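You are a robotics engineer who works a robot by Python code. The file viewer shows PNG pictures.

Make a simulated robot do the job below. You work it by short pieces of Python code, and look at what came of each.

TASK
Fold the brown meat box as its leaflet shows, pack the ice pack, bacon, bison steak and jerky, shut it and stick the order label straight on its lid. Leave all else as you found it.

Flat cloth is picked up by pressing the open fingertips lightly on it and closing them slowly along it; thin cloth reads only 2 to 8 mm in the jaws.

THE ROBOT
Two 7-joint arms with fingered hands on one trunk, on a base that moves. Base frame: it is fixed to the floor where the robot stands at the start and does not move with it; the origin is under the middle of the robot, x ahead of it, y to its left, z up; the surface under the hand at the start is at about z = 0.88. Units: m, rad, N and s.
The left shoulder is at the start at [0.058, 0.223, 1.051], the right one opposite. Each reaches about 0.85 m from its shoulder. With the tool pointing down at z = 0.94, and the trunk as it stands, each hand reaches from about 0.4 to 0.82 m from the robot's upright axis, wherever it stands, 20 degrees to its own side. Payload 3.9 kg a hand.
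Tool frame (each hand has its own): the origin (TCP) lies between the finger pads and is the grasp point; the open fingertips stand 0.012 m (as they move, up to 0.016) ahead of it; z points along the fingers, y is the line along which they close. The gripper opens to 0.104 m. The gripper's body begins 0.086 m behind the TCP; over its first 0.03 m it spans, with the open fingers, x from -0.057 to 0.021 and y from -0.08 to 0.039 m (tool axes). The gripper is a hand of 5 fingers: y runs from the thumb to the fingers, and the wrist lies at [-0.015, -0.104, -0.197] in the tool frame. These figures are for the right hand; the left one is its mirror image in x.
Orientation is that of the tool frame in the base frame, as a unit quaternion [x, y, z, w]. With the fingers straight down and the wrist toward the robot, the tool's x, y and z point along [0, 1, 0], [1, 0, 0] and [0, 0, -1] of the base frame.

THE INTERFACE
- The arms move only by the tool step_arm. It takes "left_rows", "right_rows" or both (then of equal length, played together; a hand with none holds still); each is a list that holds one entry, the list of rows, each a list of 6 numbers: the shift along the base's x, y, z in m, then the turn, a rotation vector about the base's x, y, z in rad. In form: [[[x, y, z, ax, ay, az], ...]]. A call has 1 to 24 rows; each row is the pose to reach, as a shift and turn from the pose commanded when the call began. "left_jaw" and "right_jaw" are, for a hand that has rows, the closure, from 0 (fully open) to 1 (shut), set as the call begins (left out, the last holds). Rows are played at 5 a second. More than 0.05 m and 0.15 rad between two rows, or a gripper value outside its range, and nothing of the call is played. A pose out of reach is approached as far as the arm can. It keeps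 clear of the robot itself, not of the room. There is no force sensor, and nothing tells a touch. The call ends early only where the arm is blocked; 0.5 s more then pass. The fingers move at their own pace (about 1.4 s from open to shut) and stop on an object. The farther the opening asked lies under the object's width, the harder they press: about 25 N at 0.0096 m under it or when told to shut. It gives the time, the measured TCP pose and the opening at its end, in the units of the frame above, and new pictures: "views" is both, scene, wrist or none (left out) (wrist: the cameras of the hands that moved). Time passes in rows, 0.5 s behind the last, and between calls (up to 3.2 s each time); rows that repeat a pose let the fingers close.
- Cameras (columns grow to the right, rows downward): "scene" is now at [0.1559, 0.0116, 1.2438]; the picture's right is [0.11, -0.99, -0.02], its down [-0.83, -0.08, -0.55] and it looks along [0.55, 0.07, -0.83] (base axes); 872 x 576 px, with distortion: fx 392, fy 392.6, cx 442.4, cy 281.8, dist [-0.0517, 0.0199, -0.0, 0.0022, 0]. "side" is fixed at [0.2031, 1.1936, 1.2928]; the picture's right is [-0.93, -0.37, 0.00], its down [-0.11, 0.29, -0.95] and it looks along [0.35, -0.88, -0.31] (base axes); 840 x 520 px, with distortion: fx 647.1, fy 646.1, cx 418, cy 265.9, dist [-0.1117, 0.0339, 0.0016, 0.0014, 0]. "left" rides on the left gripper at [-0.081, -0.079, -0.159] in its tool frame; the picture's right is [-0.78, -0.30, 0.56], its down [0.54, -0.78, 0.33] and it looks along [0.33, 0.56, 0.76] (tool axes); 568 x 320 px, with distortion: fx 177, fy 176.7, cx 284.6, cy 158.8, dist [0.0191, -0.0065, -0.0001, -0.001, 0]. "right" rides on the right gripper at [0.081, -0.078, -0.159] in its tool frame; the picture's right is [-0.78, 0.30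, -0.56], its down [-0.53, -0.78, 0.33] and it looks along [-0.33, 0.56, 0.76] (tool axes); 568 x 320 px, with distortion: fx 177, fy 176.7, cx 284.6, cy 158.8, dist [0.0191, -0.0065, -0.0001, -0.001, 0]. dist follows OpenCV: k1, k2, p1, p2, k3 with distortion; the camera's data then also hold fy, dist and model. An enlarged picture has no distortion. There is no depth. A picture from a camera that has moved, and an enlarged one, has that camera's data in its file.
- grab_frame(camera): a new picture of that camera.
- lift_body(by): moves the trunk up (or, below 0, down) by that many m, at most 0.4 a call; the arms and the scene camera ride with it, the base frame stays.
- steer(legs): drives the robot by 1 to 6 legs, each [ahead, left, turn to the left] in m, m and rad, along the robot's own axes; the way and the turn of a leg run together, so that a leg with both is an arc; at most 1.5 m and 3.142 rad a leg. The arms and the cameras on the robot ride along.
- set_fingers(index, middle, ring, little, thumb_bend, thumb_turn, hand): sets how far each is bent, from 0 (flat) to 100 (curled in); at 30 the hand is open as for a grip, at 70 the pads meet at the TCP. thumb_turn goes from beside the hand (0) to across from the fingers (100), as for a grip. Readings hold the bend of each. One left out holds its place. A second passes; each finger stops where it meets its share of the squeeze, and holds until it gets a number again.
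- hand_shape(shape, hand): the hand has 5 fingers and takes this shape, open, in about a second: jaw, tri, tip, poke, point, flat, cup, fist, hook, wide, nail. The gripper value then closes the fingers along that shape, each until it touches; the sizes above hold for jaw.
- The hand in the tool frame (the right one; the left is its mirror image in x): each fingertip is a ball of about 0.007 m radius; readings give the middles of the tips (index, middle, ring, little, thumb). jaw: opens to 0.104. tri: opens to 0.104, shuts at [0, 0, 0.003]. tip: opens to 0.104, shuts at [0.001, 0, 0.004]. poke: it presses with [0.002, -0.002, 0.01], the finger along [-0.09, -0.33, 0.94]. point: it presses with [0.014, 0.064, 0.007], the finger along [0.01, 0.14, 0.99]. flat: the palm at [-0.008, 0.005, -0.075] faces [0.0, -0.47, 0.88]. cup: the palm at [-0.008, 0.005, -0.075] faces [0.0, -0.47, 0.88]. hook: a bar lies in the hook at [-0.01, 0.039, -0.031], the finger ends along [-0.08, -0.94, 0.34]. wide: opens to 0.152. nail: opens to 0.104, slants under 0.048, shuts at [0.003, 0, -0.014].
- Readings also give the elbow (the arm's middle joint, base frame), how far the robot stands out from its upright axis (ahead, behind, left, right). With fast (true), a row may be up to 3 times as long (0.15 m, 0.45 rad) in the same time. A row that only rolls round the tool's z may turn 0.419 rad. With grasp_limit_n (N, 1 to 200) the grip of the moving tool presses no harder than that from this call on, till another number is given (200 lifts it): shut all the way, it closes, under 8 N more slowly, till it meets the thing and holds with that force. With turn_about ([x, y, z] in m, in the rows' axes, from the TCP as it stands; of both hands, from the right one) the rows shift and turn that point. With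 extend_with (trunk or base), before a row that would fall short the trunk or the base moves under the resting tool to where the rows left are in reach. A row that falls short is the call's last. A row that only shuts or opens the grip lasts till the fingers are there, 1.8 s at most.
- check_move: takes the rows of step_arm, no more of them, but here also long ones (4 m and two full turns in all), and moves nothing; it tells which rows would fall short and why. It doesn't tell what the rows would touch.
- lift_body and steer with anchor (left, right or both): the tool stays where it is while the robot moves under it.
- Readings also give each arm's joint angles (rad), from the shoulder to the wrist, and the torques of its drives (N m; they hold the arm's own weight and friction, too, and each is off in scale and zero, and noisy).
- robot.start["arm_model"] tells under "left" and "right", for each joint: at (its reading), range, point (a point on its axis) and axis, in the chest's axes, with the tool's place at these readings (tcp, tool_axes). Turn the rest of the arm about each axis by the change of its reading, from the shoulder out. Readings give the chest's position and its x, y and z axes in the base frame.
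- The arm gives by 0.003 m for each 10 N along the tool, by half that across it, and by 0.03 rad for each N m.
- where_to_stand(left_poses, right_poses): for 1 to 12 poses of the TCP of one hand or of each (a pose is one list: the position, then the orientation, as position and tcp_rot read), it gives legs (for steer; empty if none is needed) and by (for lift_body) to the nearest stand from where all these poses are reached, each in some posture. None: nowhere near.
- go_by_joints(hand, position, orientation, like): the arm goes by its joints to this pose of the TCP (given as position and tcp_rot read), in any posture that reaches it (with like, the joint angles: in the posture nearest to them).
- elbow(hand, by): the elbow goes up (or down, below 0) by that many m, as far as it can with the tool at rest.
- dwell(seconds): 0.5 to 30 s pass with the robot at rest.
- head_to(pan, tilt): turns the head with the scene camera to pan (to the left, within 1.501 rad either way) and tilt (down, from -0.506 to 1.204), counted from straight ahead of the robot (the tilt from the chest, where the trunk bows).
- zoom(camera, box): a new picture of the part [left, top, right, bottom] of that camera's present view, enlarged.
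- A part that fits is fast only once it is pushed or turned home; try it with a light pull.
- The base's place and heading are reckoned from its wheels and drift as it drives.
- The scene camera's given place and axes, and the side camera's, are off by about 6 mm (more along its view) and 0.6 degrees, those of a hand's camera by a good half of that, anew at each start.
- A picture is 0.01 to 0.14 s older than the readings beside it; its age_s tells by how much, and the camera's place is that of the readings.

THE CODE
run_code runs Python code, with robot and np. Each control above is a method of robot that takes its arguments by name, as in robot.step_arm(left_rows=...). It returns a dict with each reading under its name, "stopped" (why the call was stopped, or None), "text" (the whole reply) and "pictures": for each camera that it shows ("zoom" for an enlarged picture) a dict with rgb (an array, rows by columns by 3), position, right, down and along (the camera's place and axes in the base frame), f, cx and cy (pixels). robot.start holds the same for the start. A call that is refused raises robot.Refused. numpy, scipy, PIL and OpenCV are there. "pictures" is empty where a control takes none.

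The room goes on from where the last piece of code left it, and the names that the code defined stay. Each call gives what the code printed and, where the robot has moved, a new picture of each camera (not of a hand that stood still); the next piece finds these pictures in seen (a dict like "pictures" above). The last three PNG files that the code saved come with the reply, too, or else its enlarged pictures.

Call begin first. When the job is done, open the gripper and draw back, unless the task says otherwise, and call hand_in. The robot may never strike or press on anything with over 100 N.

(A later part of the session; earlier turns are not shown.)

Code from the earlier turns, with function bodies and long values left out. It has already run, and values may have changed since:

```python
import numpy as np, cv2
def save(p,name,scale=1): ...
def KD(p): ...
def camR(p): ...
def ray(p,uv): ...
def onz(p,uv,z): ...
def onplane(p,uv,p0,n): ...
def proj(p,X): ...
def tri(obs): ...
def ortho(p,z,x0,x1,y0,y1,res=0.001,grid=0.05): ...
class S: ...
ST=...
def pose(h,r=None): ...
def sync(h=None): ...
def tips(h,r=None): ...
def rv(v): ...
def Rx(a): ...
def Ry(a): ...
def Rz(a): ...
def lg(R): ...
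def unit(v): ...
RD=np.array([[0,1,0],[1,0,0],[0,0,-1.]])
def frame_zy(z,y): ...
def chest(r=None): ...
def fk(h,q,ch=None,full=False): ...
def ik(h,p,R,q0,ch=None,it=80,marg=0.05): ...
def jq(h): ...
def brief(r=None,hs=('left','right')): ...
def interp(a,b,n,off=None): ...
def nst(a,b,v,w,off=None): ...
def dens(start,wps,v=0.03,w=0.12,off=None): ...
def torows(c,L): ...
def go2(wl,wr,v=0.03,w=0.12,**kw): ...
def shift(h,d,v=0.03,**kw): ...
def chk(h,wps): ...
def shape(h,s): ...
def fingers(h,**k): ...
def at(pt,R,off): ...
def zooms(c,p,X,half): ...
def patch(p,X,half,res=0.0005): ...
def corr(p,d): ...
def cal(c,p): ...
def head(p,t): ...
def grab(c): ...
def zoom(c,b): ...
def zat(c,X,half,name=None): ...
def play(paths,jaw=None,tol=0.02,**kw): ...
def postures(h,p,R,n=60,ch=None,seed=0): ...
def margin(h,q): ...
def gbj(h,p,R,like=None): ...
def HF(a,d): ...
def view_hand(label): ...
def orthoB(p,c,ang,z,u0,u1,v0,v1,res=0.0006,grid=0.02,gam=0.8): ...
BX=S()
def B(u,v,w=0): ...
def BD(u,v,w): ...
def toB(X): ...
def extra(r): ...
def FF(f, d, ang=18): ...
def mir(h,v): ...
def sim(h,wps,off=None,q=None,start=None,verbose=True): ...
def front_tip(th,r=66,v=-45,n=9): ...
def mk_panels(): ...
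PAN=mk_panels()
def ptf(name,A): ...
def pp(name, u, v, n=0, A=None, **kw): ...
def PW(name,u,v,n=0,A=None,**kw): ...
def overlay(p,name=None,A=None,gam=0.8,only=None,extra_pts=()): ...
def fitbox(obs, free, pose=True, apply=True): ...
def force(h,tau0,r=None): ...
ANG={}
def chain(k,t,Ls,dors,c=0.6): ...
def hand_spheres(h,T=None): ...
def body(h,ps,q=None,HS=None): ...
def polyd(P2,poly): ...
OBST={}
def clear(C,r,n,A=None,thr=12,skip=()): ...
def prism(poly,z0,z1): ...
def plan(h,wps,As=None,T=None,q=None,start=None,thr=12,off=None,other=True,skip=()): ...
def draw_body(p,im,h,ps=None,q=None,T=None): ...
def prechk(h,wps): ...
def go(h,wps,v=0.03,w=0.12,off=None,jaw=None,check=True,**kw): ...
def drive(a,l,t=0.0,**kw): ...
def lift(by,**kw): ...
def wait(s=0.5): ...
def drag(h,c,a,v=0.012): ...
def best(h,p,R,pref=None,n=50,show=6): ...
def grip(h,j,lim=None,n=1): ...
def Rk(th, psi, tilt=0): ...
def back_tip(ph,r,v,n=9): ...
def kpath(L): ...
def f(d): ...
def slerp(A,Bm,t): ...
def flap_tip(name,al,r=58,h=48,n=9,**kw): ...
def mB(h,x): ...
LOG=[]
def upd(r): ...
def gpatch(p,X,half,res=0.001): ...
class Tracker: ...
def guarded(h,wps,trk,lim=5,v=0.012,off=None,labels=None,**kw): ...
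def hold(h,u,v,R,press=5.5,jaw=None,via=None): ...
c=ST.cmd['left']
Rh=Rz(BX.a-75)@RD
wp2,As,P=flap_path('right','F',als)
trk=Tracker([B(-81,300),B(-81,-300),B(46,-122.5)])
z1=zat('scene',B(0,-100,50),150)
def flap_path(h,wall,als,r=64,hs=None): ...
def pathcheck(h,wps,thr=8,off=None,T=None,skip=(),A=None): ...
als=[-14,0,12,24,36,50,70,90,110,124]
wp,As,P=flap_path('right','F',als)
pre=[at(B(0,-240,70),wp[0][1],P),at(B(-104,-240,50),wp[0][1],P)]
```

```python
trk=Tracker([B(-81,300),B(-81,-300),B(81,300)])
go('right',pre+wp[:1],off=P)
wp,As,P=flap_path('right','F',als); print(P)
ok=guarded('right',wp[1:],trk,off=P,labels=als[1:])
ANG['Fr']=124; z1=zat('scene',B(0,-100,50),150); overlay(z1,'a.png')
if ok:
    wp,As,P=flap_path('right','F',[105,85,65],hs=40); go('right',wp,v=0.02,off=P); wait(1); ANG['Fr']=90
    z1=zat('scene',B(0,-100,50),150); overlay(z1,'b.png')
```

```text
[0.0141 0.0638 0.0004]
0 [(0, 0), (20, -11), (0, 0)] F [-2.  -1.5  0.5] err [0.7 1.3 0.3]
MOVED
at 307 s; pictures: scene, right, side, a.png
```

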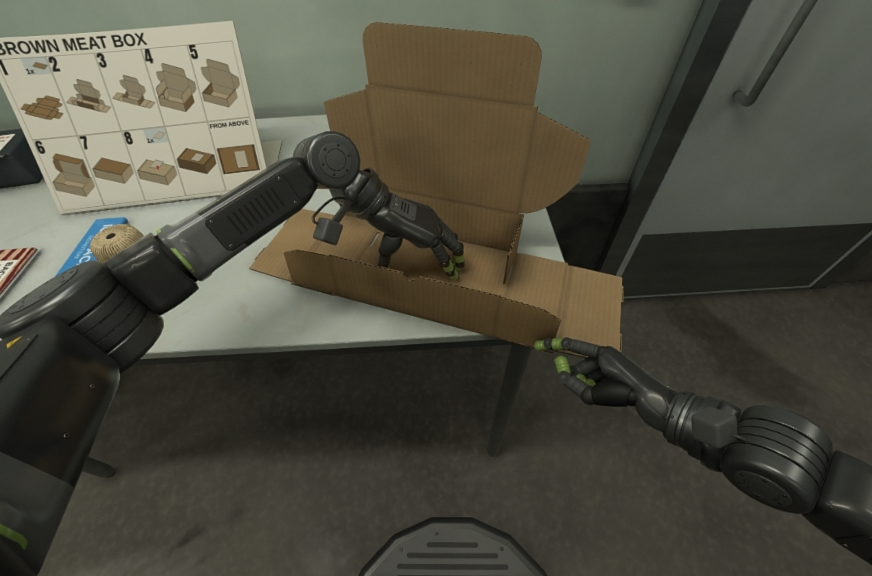

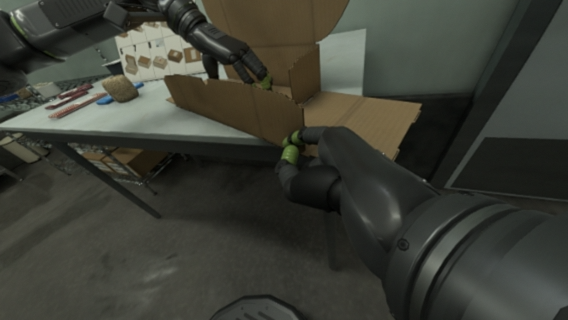

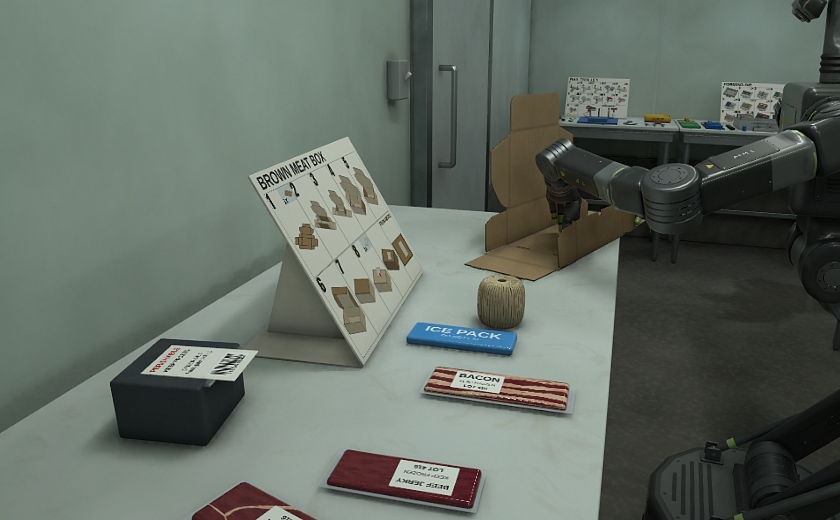

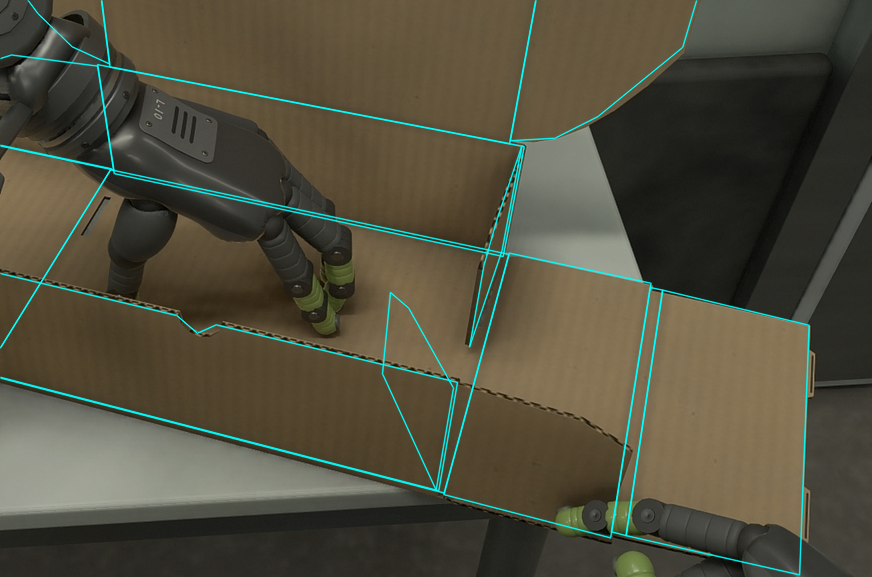

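```python
def guarded(h,wps,trk,lim=5,v=0.012,off=None,labels=None,**kw):
    prechk(h,wps); t0=ST.r[h+'_joint torques']
    for i,b in enumerate(wps):
        go(h,[b],v=v,off=off,check=False,**kw); d=trk() if trk else []
        print(labels[i] if labels else i,d,'err',np.round(toB(pose(h)[0])-toB(ST.cmd[h][0]),1))
        m=[np.hypot(*x)>lim for x in d if x is not None]
        if m and sum(m)>=min(2,len(m)): print('MOVED'); return False
    return True
trk=Tracker([B(-81,300),B(81,300),B(46,122.5),B(81,-300)])
ok=guarded('right',wp[2:],trk,off=P,labels=als[2:])
ANG['Fr']=124; z1=zat('scene',B(0,-100,50),150); overlay(z1,'a.png')
if ok:
    wp,As,P=flap_path('right','F',[105,85,65],hs=40); go('right',wp,v=0.02,off=P); wait(1); ANG['Fr']=90
    z1=zat('scene',B(0,-100,50),150); overlay(z1,'b.png')
```

```text
12 [(0, 0), (0, 1), (0, 0), (0, 0)] err [ 0.2  0.8 -0.9]
24 [(-4, -1), (-3, 1), (1, 0), (8, -1)] err [ 1.4  0.8 -0.1]
36 [(-12, -1), (-10, 5), None, (20, 0)] err [ 0.6  0.7 -0.9]
MOVED
at 315 s; pictures: scene, right, side, a.png
```

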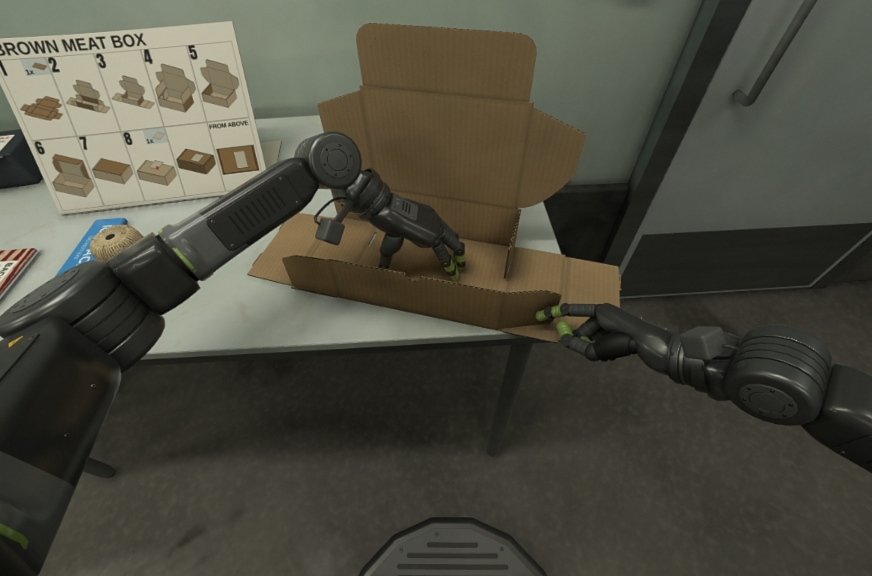

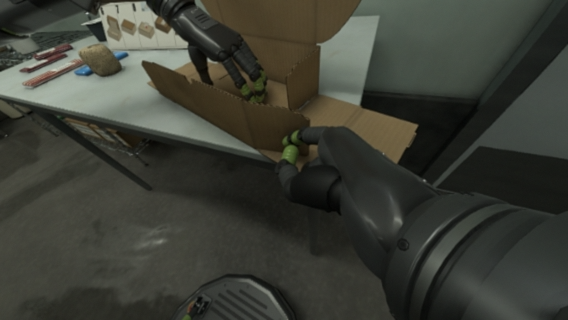

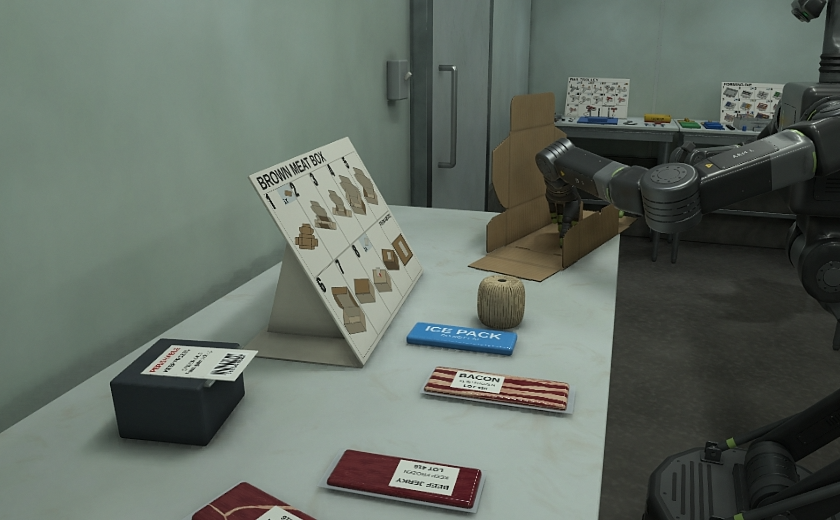

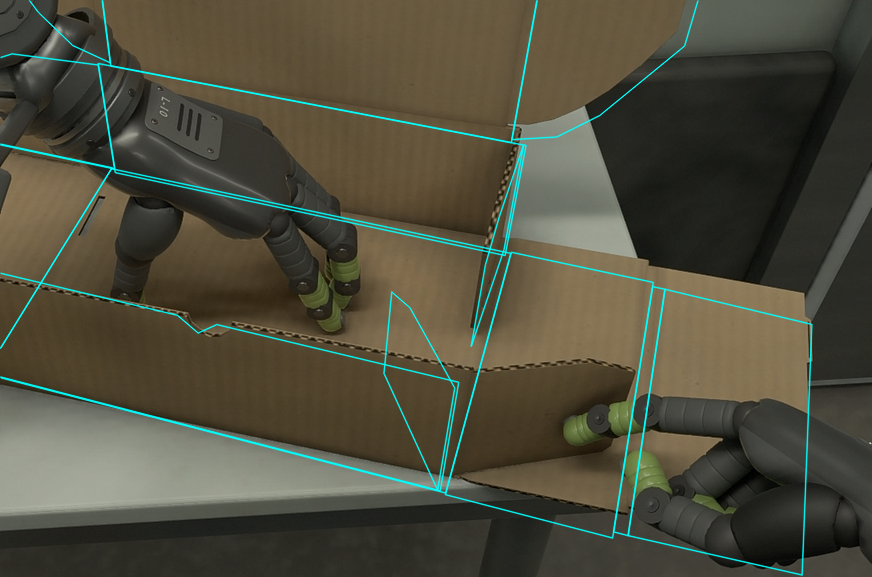

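```python
def retrack(trk):
    d=trk(); P0_=np.array([X[:2] for X,x in zip(trk.pts,d) if x is not None]); D=np.array([x for x in d if x is not None])/1000.
    r=P0_-BX.c[:2]; A=np.zeros((2*len(r),3)); A[0::2,0]=1; A[1::2,1]=1; A[0::2,2]=-r[:,1]; A[1::2,2]=r[:,0]
    s=np.linalg.lstsq(A,D.ravel(),rcond=None)[0]; BX.c=BX.c+[s[0],s[1],0]; BX.a+=np.degrees(s[2]); print('retrack',d,BX.c,round(BX.a,2))
t0=ST.r['left_joint torques']; shift('left',[0,0,-0.007],v=0.004); print(force('left',t0),ST.r['left_bend'],np.round(toB(tips('left')),0)[[0,1,2,4]])
retrack(trk); ANG['Fr']=30
z1=zat('scene',B(0,0,80),260); overlay(z1,'a.png')
```

```text
[-1.6142 -0.2927 11.3324] [31.0, 31.0, 30.0, 31.0, 38.0, 97.0] [[  1. -43.   9.]
 [ 18. -40.   8.]
 [ 34. -38.  13.]
 [-24.  69.   8.]]
retrack [(-12, -1), (-11, 1), None, (20, 0)] [ 0.4058 -0.275   0.8825] -14.64
at 319 s; pictures: scene, right, side, a.png
```

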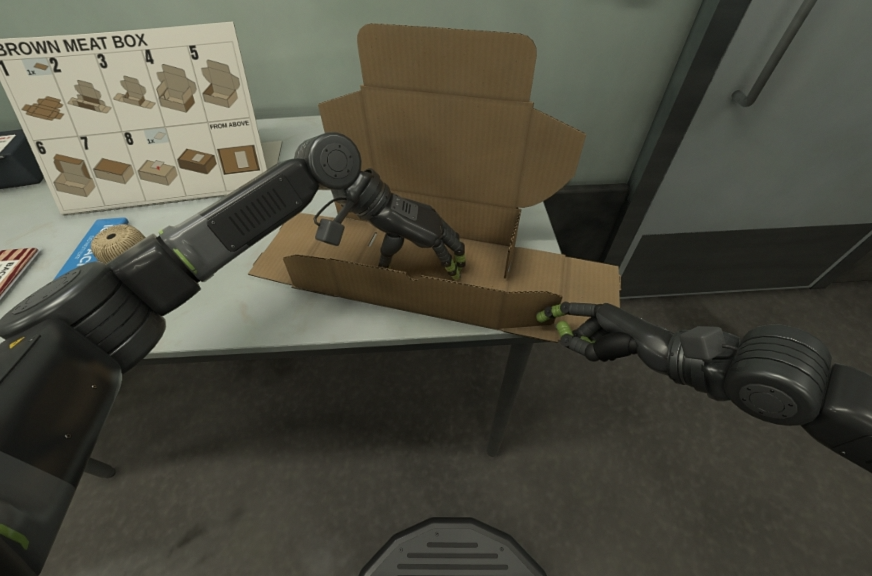

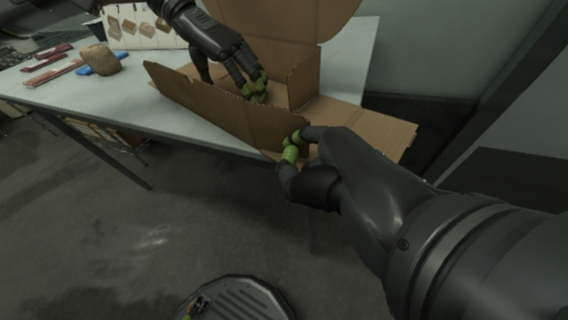

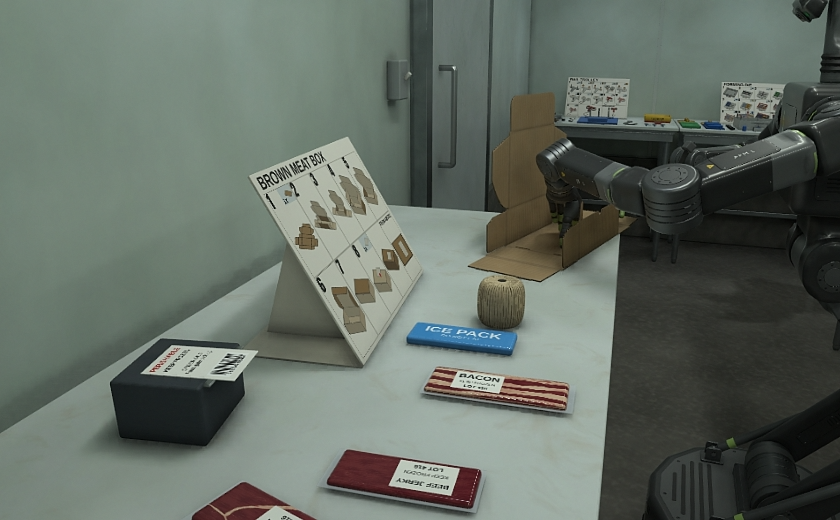

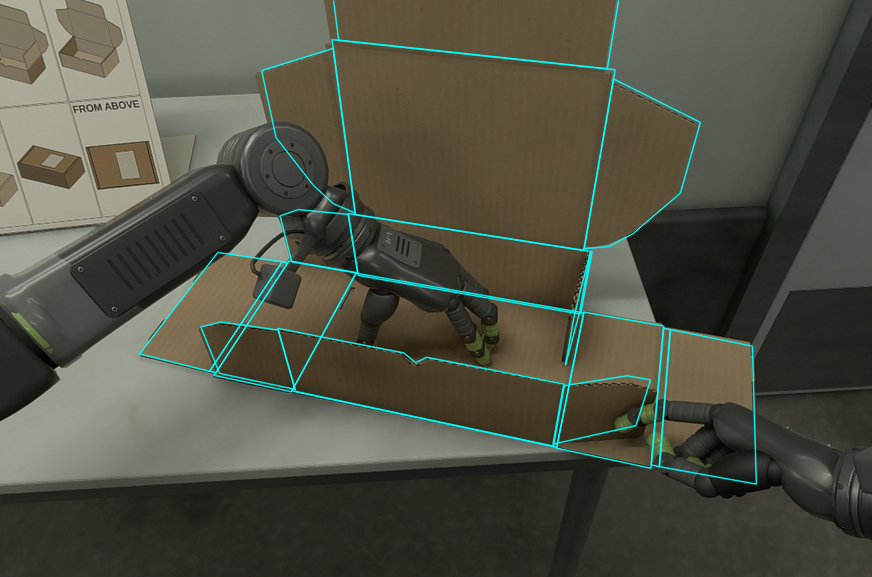

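```python
def meanr(h,n=3):
    T=[]
    for i in range(n): wait(0.5); T.append(ST.r[h+'_joint torques'])
    return np.mean(T,0)
ta=meanr('right'); c=ST.cmd['right']
go('right',[(c[0]+BD(-0.03,-0.008,0),c[1])],v=0.01); go('right',[(c[0]+BD(-0.026,-0.007,0),c[1])],v=0.01); tb=meanr('right')
x,Q,Pj,A=fk('right',jq('right'),full=True); J=np.cross(A,tips('right')[0]-Pj); print(ta-tb,-np.linalg.lstsq(J[3:],(ta-tb)[3:],rcond=None)[0]@Rz(BX.a))
trk=Tracker([B(-81,300),B(81,300),B(46,122.5),B(81,-300)])
als=[15,26,36,48,60,75,92,110,124]
wp,As,P=flap_path('right','F',als,r=66)
ok=guarded('right',wp,trk,off=P,labels=als)
ANG['Fr']=124; z1=zat('scene',B(0,-100,50),150); overlay(z1,'a.png')
if ok:
    wp,As,P=flap_path('right','F',[105,85,65],hs=40); go('right',wp,v=0.02,off=P); wait(1); ANG['Fr']=90
    z1=zat('scene',B(0,-100,50),150); overlay(z1,'b.png')
```

```text
[ 1.3133 -0.2267  0.4133 -0.3133 -0.0133  0.0667  0.0167] [-2.3165 -4.6185  2.3786]
15 [(0, 0), (-1, 0), (0, 0), (0, 0)] err [1.3 1.5 0.9]
26 [(0, 0), (0, -1), (0, 0), (0, 0)] err [0.8 0.1 0.4]
36 [(0, 0), (-1, 0), (0, 0), (0, 0)] err [-0.1 -0.3  0.8]
48 [(0, 0), (-1, 0), (-1, 0), (0, 0)] err [1.9 0.9 1.3]
60 [(0, 0), (0, 0), (0, 0), (4, -1)] err [ 0.   1.6 -0.1]
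75 [(0, 0), (0, 0), (0, 0), None] err [ 1.9  0.8 -0.3]
92 [(0, 0), (0, 0), (0, 0), None] err [2.9 0.4 0.1]
110 [(0, 0), (0, 0), (0, 0), None] err [ 1.  -0.2  2. ]
124 [(0, 0), (0, -1), (0, 0), None] err [ 2.8 -0.6  0.1]
at 348 s; pictures: scene, right, side, a.png, b.png
```

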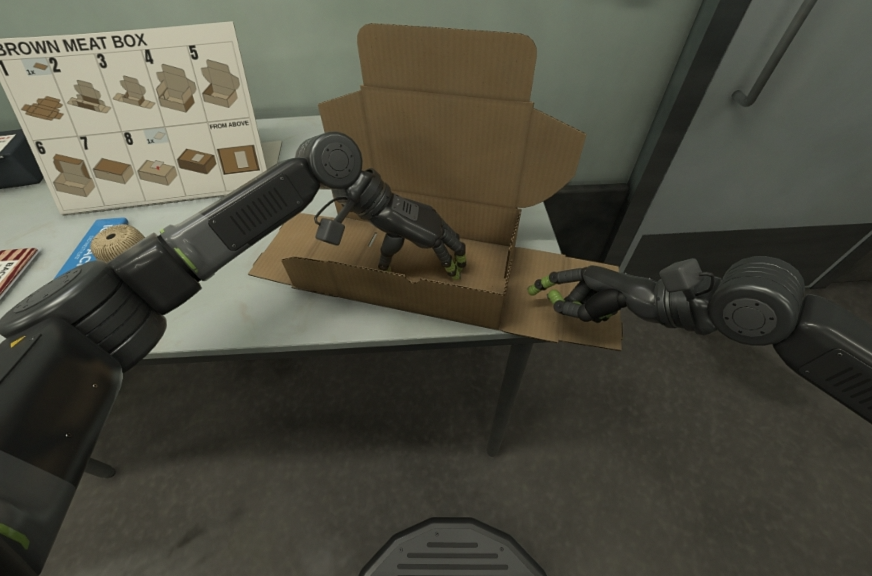

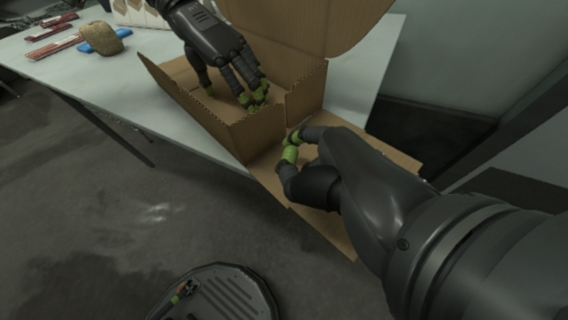

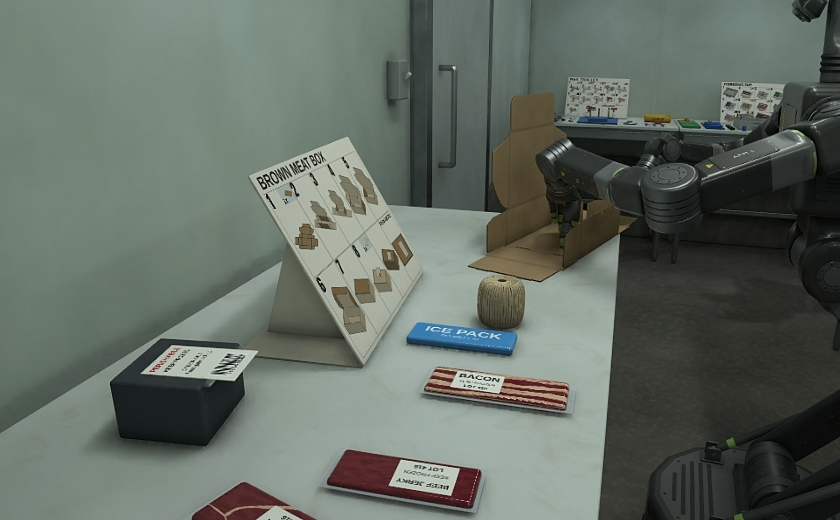

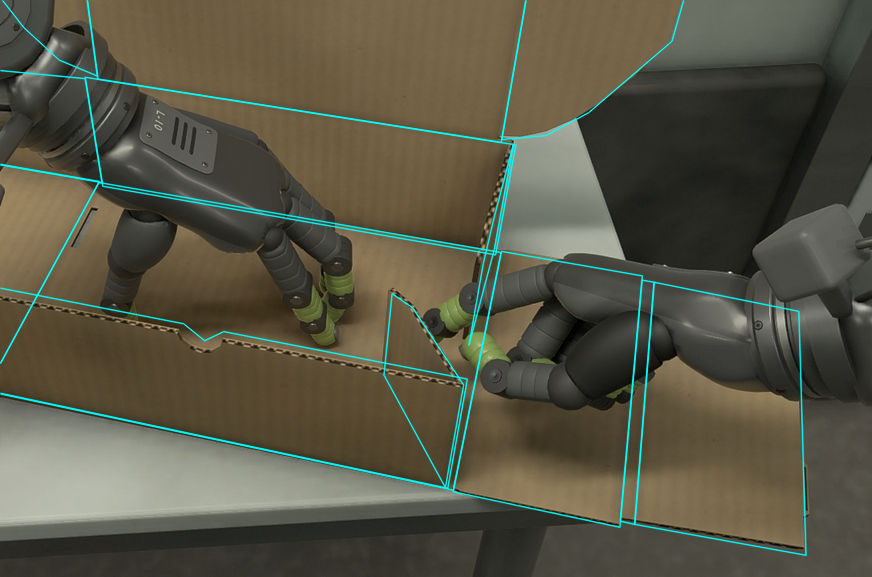

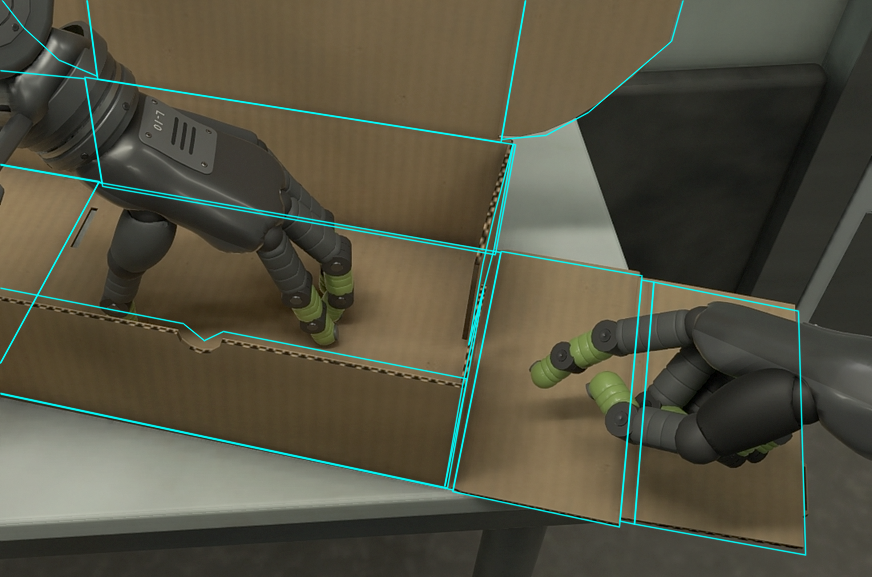

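```python
ANG['F']=91; ANG['Fr']=89; ANG['Kr']=93
c=ST.cmd['right']
go('right',[(c[0]+BD(0,-0.05,0.13),c[1])])
c=ST.cmd['left']
Rg=Rz(BX.a)@Rx(-20)@RD
go('left',[(c[0]+[0,0,0.02],c[1]),(B(-25,20,130),c[1])])
wp=[(B(-86.5,10,135),Rg),(B(-86.5,10,52),Rg)]
c1=np.array([0.368,-0.275,BX.c[2]]); Q=Rz(10-BX.a); end=(c1+Q@(wp[1][0]-BX.c),Q@Rg)
plan('left',wp+[end],skip=['F']); prechk('left',wp+[end])
go('left',wp[:1],jaw=0.5); go('left',wp[1:2],v=0.02); brief(); print(toB(tips('left')))
```

```text
0 [ 1.3  0.8 -1.2  2.1  1.1 -1.2  1.2] m0.39   
1 [ 1.2  0.8 -1.3  2.1  0.9 -1.1  1.2] m0.39   
2 [ 1.1  0.6 -1.3  2.3  0.5 -1.6  1.8] m0.23   
left p [ 0.3235 -0.2436  0.9346] err mm [-1.2 -0.2  0.1] deg [0.1 0.  0.3] open 0.052 q [ 1.16  0.8  -1.25  2.11  0.89 -1.11  1.17] elb [0.13 0.14 1.07]
right p [ 0.2655 -0.497   1.0438] err mm [3.  0.5 0.5] deg [-0.2  0.2  0. ] open 0.096 q [ 0.64  1.27 -0.41  2.2   1.67 -1.02  0.74] elb [-0.02 -0.84  1.1 ]
[[ -54.8473    2.2533   50.9495]
 [ -54.629    18.1579   44.6451]
 [ -53.3081   34.0227   42.6118]
 [ -51.4046   54.3028   48.3384]
 [-121.2775    8.096    49.8114]]
at 358 s; pictures: scene, right, left, side
```

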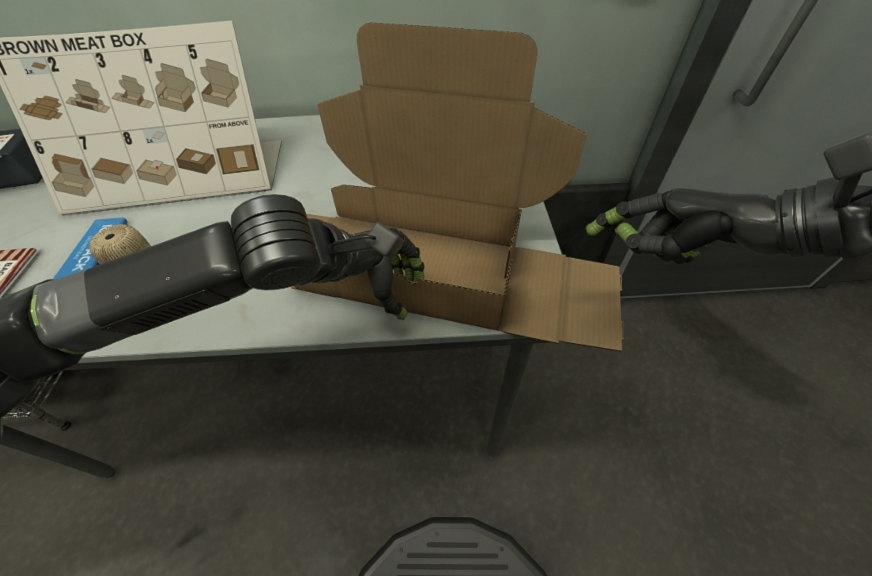

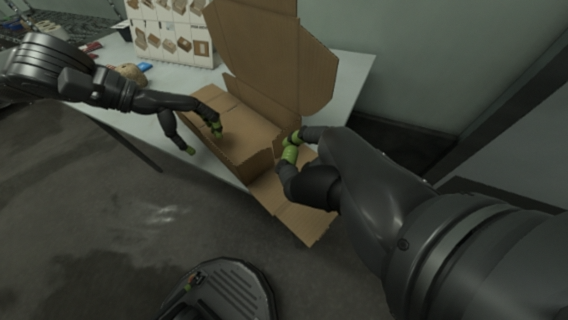

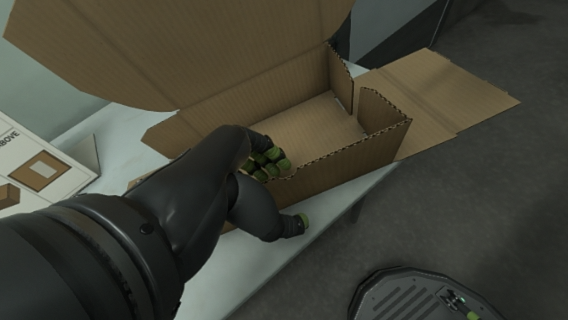

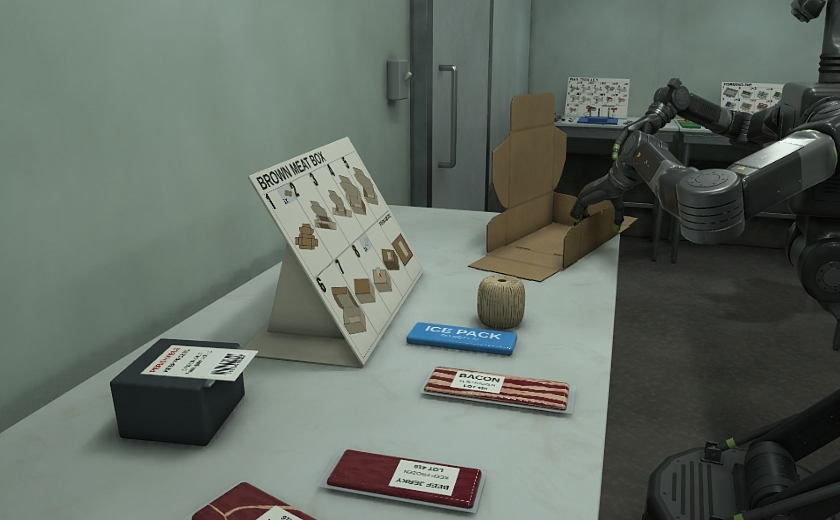

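```python
grip('left',1.0,12); wait(0.5); print(np.round(toB(tips('left'))[[0,1,4]],1))
drag('left',[0.368,-0.275],10)
grip('left',0.5); c=ST.cmd['left']
go('left',[(c[0]+[0,0,0.09],c[1]),(np.array([0.33,-0.05,1.08]),Rz(-25)@Rx(-35)@RD)])
drive(-0.05,0.0,0.12); head(0,0.88)
z1=zat('scene',B(0,0,80),260); overlay(z1,'a.png')
```

```text
grip left 0.0004 [70.0, 70.0, 70.0, 71.0, 70.0, 100.0]
[[-81.2   2.4  50.7]
 [-82.2  17.9  45.8]
 [-95.4   7.3  50.4]]
grip left 0.0513 [50.0, 50.0, 50.0, 50.0, 50.0, 100.0]
drive None [-0.1662, -0.3093, 0.122] []
at 372 s; pictures: scene, right, left, side, a.png
```

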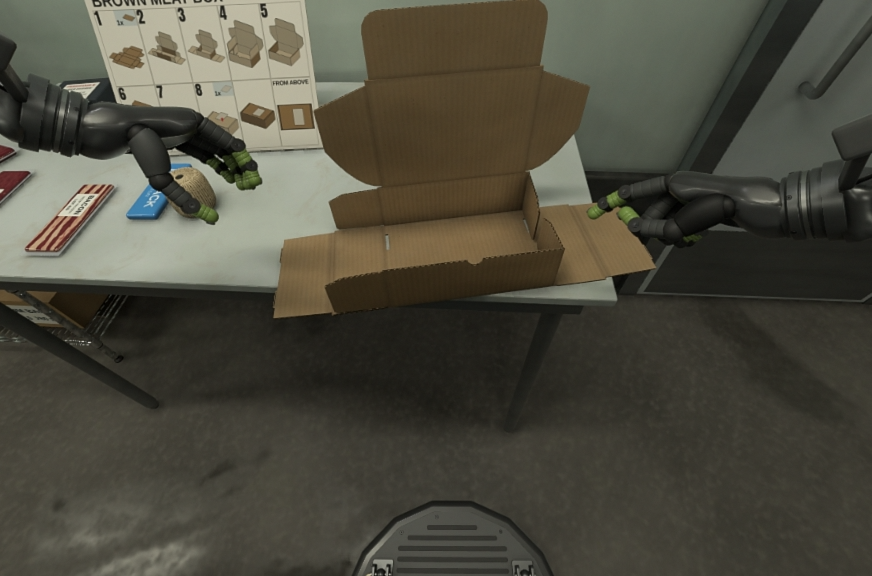

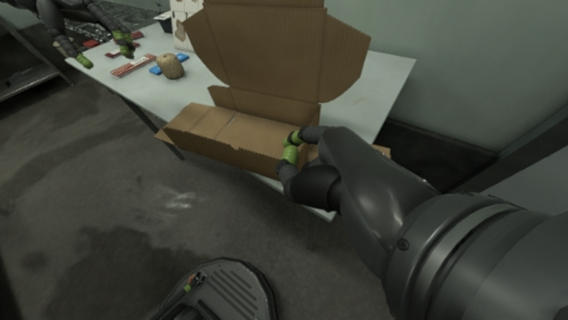

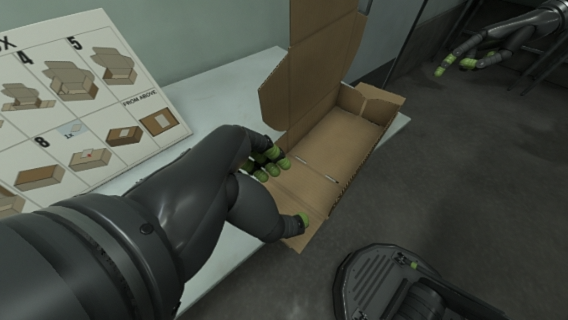

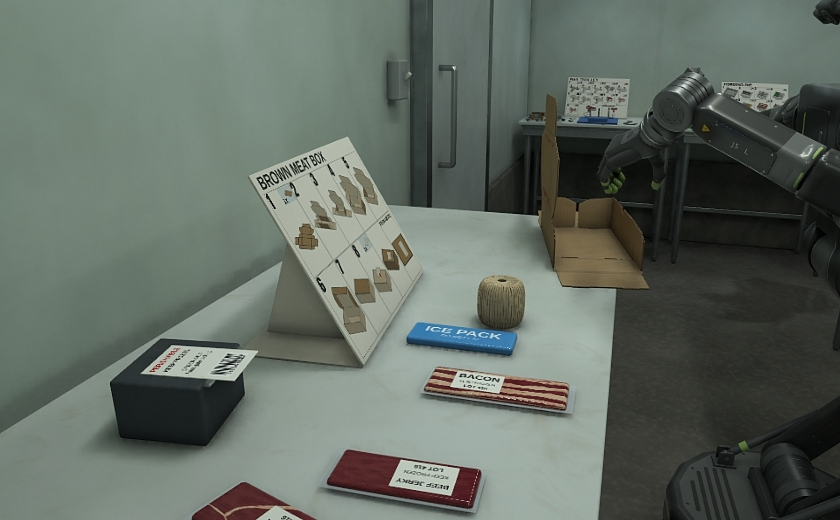

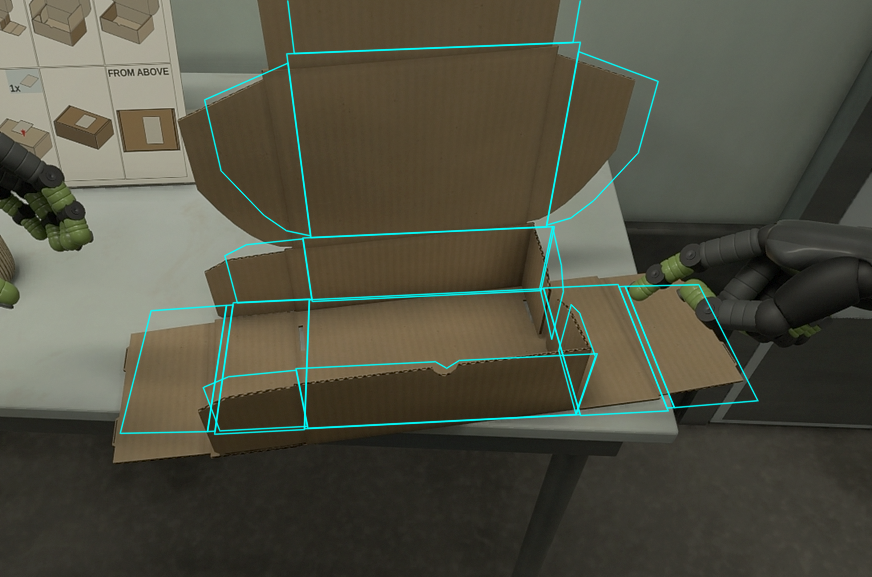

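```python
fitbox([(z1,'Fl',-152,207,(199,411)),(z1,'F',-170,-126,(592,347)),(z1,'Ir',-81,-300,(743,380)),(z1,'Il',81,300,(131,334)),(z1,'Il',-81,300,(113,462)),(z1,'Dr',306,-191,(634,80)),(z1,'Dl',306,191,(179,119)),(z1,'K',169,-126,(533,222)),(z1,'Kl',152,207,(205,272)),(z1,'Ol',87.5,212,(221,321))],['F','K','D'])
print(onz(z1,(677,433),0.8797),onz(z1,(0,407),0.8797))
shape('right','jaw'); shape('left','point')
Rh=Rz(BX.a+78)@RD
wr=[(B(-15,-150,160),Rh),(B(-12,-15,120),Rh),(B(-8,-15,14),Rh)]
plan('right',wr,thr=15); pathcheck('right',wr); print(chk('right',wr)[:200])
```

```text
fit {'F': np.float64(90.0), 'K': np.float64(87.0), 'D': np.float64(2.6)} [ 0.3624 -0.2669  0.8825] 15.52 res [0.6 1.  1.2 0.9 0.7 1.1 0.9 1.3 0.3 6.3]
[ 0.2953 -0.5051  0.8797] [0.2543 0.1357 0.8797]
0 [ 1.3  0.5 -0.8  1.3  1.6 -1.7 -0.9] m0.32   
1 [ 1.2  0.3 -0.9  1.4  1.5 -1.5 -0.7] m0.36   
2 [ 1.1  0.3 -0.9  1.3  1.4 -1.4 -0.8] m0.52  floor:midT 3,idxT 4,thT 4  table:midT 5,idxT 6,thT 7 
  step 38 [ -8. -15.  14.] floor:midT 3,idxT 4,thT 4  table:midT 5,idxT 6,thT 7
every row is in reach | right fingertips at the last pose, as now bent (base frame): [[0.349, -0.228, 0.895], [0.365, -0.225, 0.894], [0.381, -0.223, 0.897], [0.398, -0.228, 0.916], [0.362, -0.344, 0.
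at 375 s; pictures: scene, left, side
```

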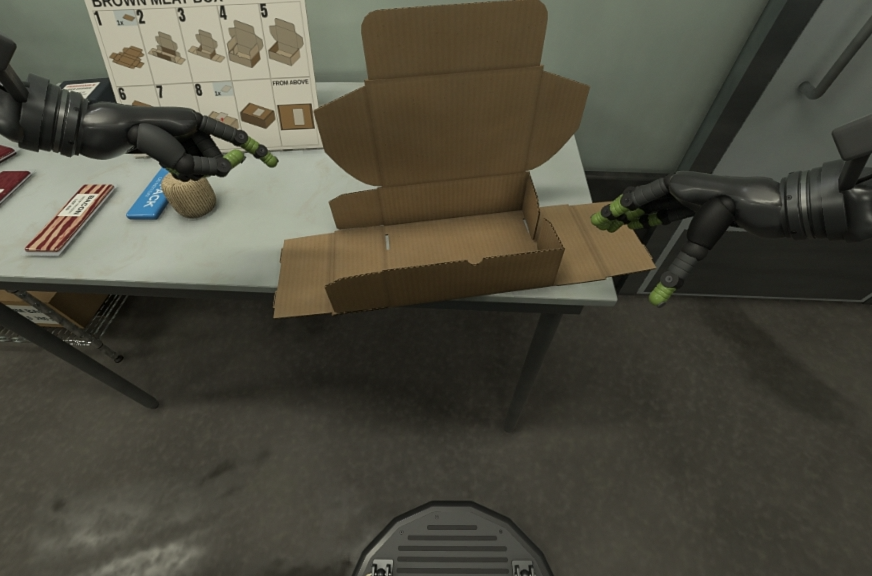

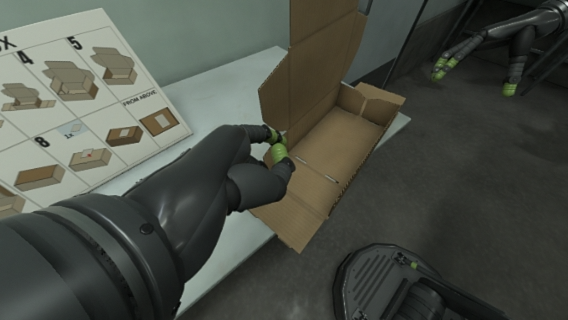

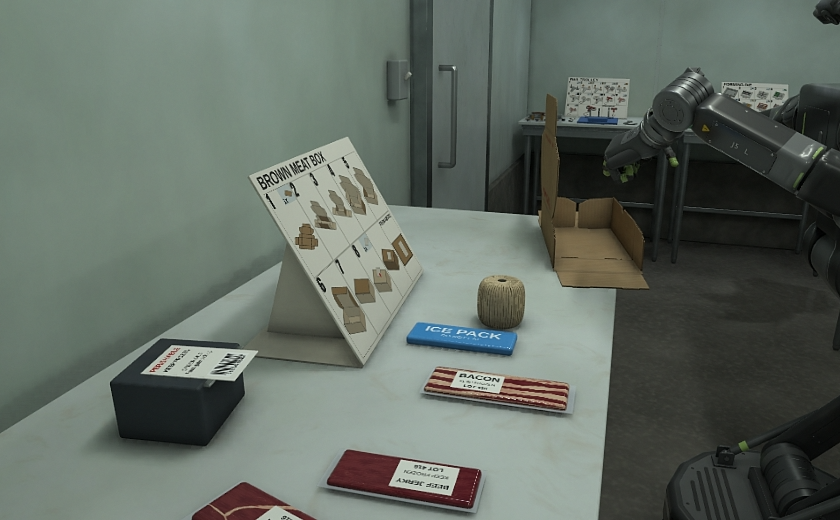

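```python
hold('right',-8,-15,Rh,press=13,via=wr[:2]); print(ST.r['right_bend'])
als=[-14,0,12,24,36,50,70,90,110,124]
wp,As,P=flap_path('left','K',als,r=66)
pre=[at(B(20,270,130),wp[0][1],P),at(B(125,260,50),wp[0][1],P),at(B(125,192,24),wp[0][1],P)]
plan('left',pre+wp,[{},{},{}]+As,thr=8); pathcheck('left',pre+wp[:1],off=P); print(chk('left',pre+wp)[:200])
```

```text
hold [-0.9 -2.7 17.7] [[-1.0, 43.0, 8.0], [15.0, 40.0, 8.0], [-19.0, -74.0, 7.0]]
[31.0, 31.0, 30.0, 33.0, 33.0, 97.0]
0 [ 0.9  1.1 -0.7  1.5  2.  -1.4 -0.1] m0.65   
1 [ 1.1  0.7 -0.8  0.7  1.9 -1.5 -0.5] m0.54   
2 [ 1.1  0.6 -0.8  0.8  1.9 -1.3 -0.4] m0.59   
3 [ 1.   0.7 -0.8  0.9  1.9 -1.3 -0.4] m0.71   
4 [ 1.   0.7 -0.8  1.   1.9 -1.3 -0.3] m0.73  Kl:idxT 1,idx3 3,idx2 7 
5 [ 0.9  0.8 -0.8  1.2  1.9 -1.2 -0.2] m0.81  Kl:idxT 1,idx3 4 
6 [ 0.9  0.8 -0.8  1.3  1.9 -1.1 -0.1] m0.88  Kl:idxT 1,idx3 5 
7 [ 0.8  0.9 -0.8  1.5  1.8 -1.1 -0. ] m0.96  Kl:idxT 1,idx3 5 
8 [ 0.8  0.9 -0.8  1.6  1.8 -1.   0.1] m0.92  Kl:idxT 1,idx3 6 
9 [ 0.8  1.  -0.9  1.7  1.6 -0.9  0.3] m0.78  Kl:idxT 1,idx3 6 
10 [ 0.8  1.  -0.9  1.8  1.5 -0.8  0.6] m0.67  Kl:idxT 1,idx3 6 
11 [ 0.8  0.9 -0.9  1.9  1.3 -0.8  0.8] m0.62  Kl:idxT 1,idx3 6 
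12 [ 0.8  0.9 -0.9  1.9  1.1 -0.8  1. ] m0.60  Kl:idxT 1,idx3 5 OTHER idxT-mid2 38
  step 28 [ 72. 238.  13.] Kl:thT 7,th3 8
every row is in reach | left fingertips at the last pose, as now bent (base frame): [[0.363, -0.166, 0.92], [0.295, -0.11, 0.95], [0.292, -0.095, 0.945], [0.292, -0.083, 0.941], [0.332, -0.152, 0.944]
at 384 s; pictures: scene, right, side
```

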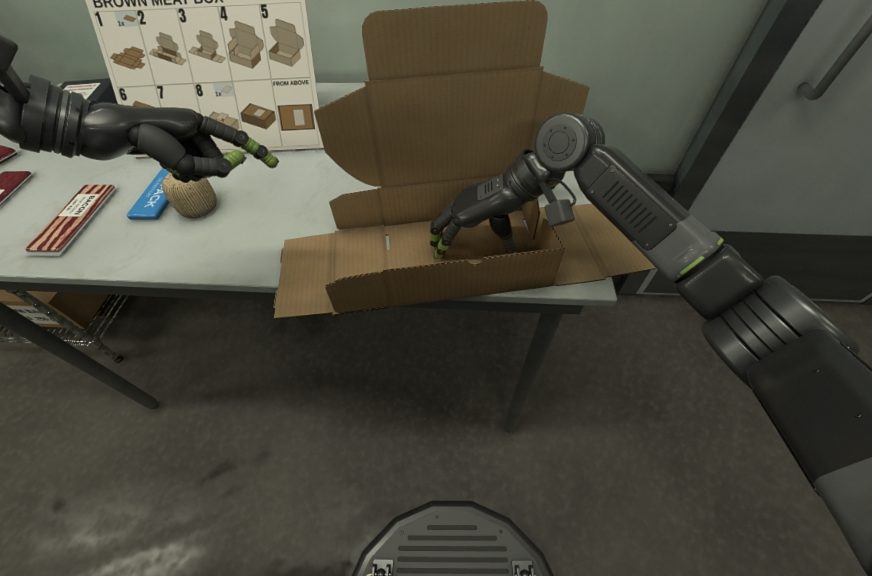

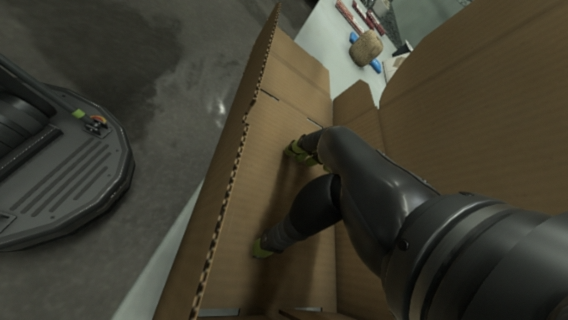

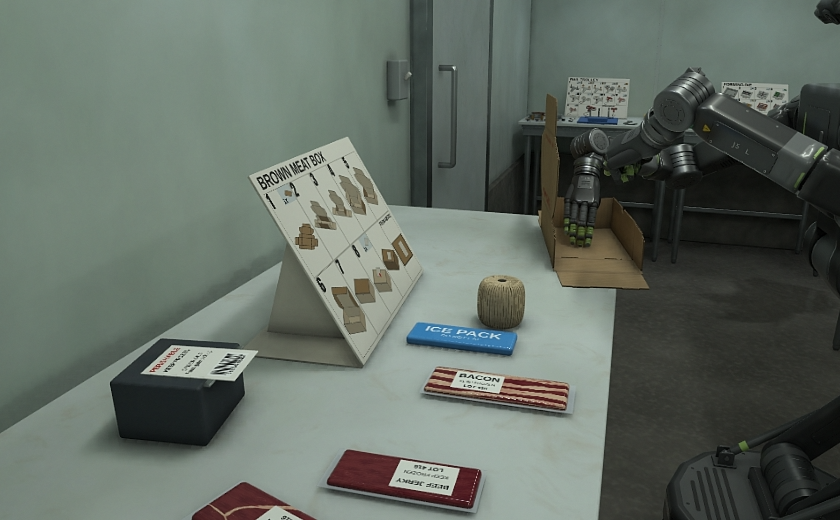

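```python
def clear(C,r,n,A=None,thr=12,skip=()):
    A=ANG if A is None else A; Q=toB(C); r=r*1000; res=[]
    def add(k,d,thr):
        if k in skip: return
        d=d-r; best={}
        for i in np.where(d<thr)[0]:
            if n[i] not in best or d[i]<best[n[i]]: best[n[i]]=d[i]
        if best: res.append(k+':'+','.join('%s %.0f'%x for x in sorted(best.items(),key=lambda x:x[1])[:3]))
    for k in PAN:
        R,t=ptf(k,A); L=(Q-t)@R; add(k,np.hypot(polyd(L[:,:2],PAN[k][3]),L[:,2]+1.4)-1.4,thr)
    for k,f in OBST.items(): add(k,f(C)*1000,thr if k=='table' else max(thr,30))
    return '  '.join(res)
shift('right',[0,0,-0.004],v=0.004)
pathcheck('left',pre+wp[:1],off=P)
go('left',pre+wp[:1],off=P)
wp,As,P=flap_path('left','K',als,r=66); print(P)
trk=Tracker([B(-81,300),B(-81,-300),B(46,122.5),B(-87,212)])
ok=guarded('left',wp[1:],trk,off=P,labels=als[1:])
ANG['Kl']=124; z1=zat('scene',B(0,100,50),150); overlay(z1,'a.png')
if ok:
    wp,As,P=flap_path('left','K',[105,85,65],hs=40); go('left',wp,v=0.02,off=P); wait(1); ANG['Kl']=90
    z1=zat('scene',B(0,100,50),150); overlay(z1,'b.png')
```

```text
step 28 [ 72. 238.  13.] Kl:thT 7,th3 8
[-0.0138  0.0625  0.0002]
0 [(0, 0), (0, 0), (0, 0), (0, 0)] err [ 1.4  1.3 -0.1]
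12 [(0, 0), (0, 0), (0, 0), (0, 0)] err [ 1.4 -0.  -0.7]
24 [(0, 0), (0, 0), (0, 0), (0, 0)] err [ 1.   0.8 -1.3]
36 [(0, 0), (0, 0), (0, 0), (0, 0)] err [ 0.5  0.5 -1.4]
50 [(0, 0), (0, 0), (0, 0), (0, 0)] err [ 0.4 -0.4  0.1]
70 [(0, 0), (0, 0), (0, 0), (0, 0)] err [ 0.   0.9 -0.7]
90 [(1, -1), (0, 0), None, (0, 0)] err [ 0.3 -0.7  0. ]
110 [(1, 0), (0, 0), None, (0, 0)] err [-0.6  0.3 -2. ]
124 [(0, 0), (0, 0), None, (1, 0)] err [ 0.7  1.2 -0.3]
at 409 s; pictures: scene, right, left, side, a.png, b.png
```

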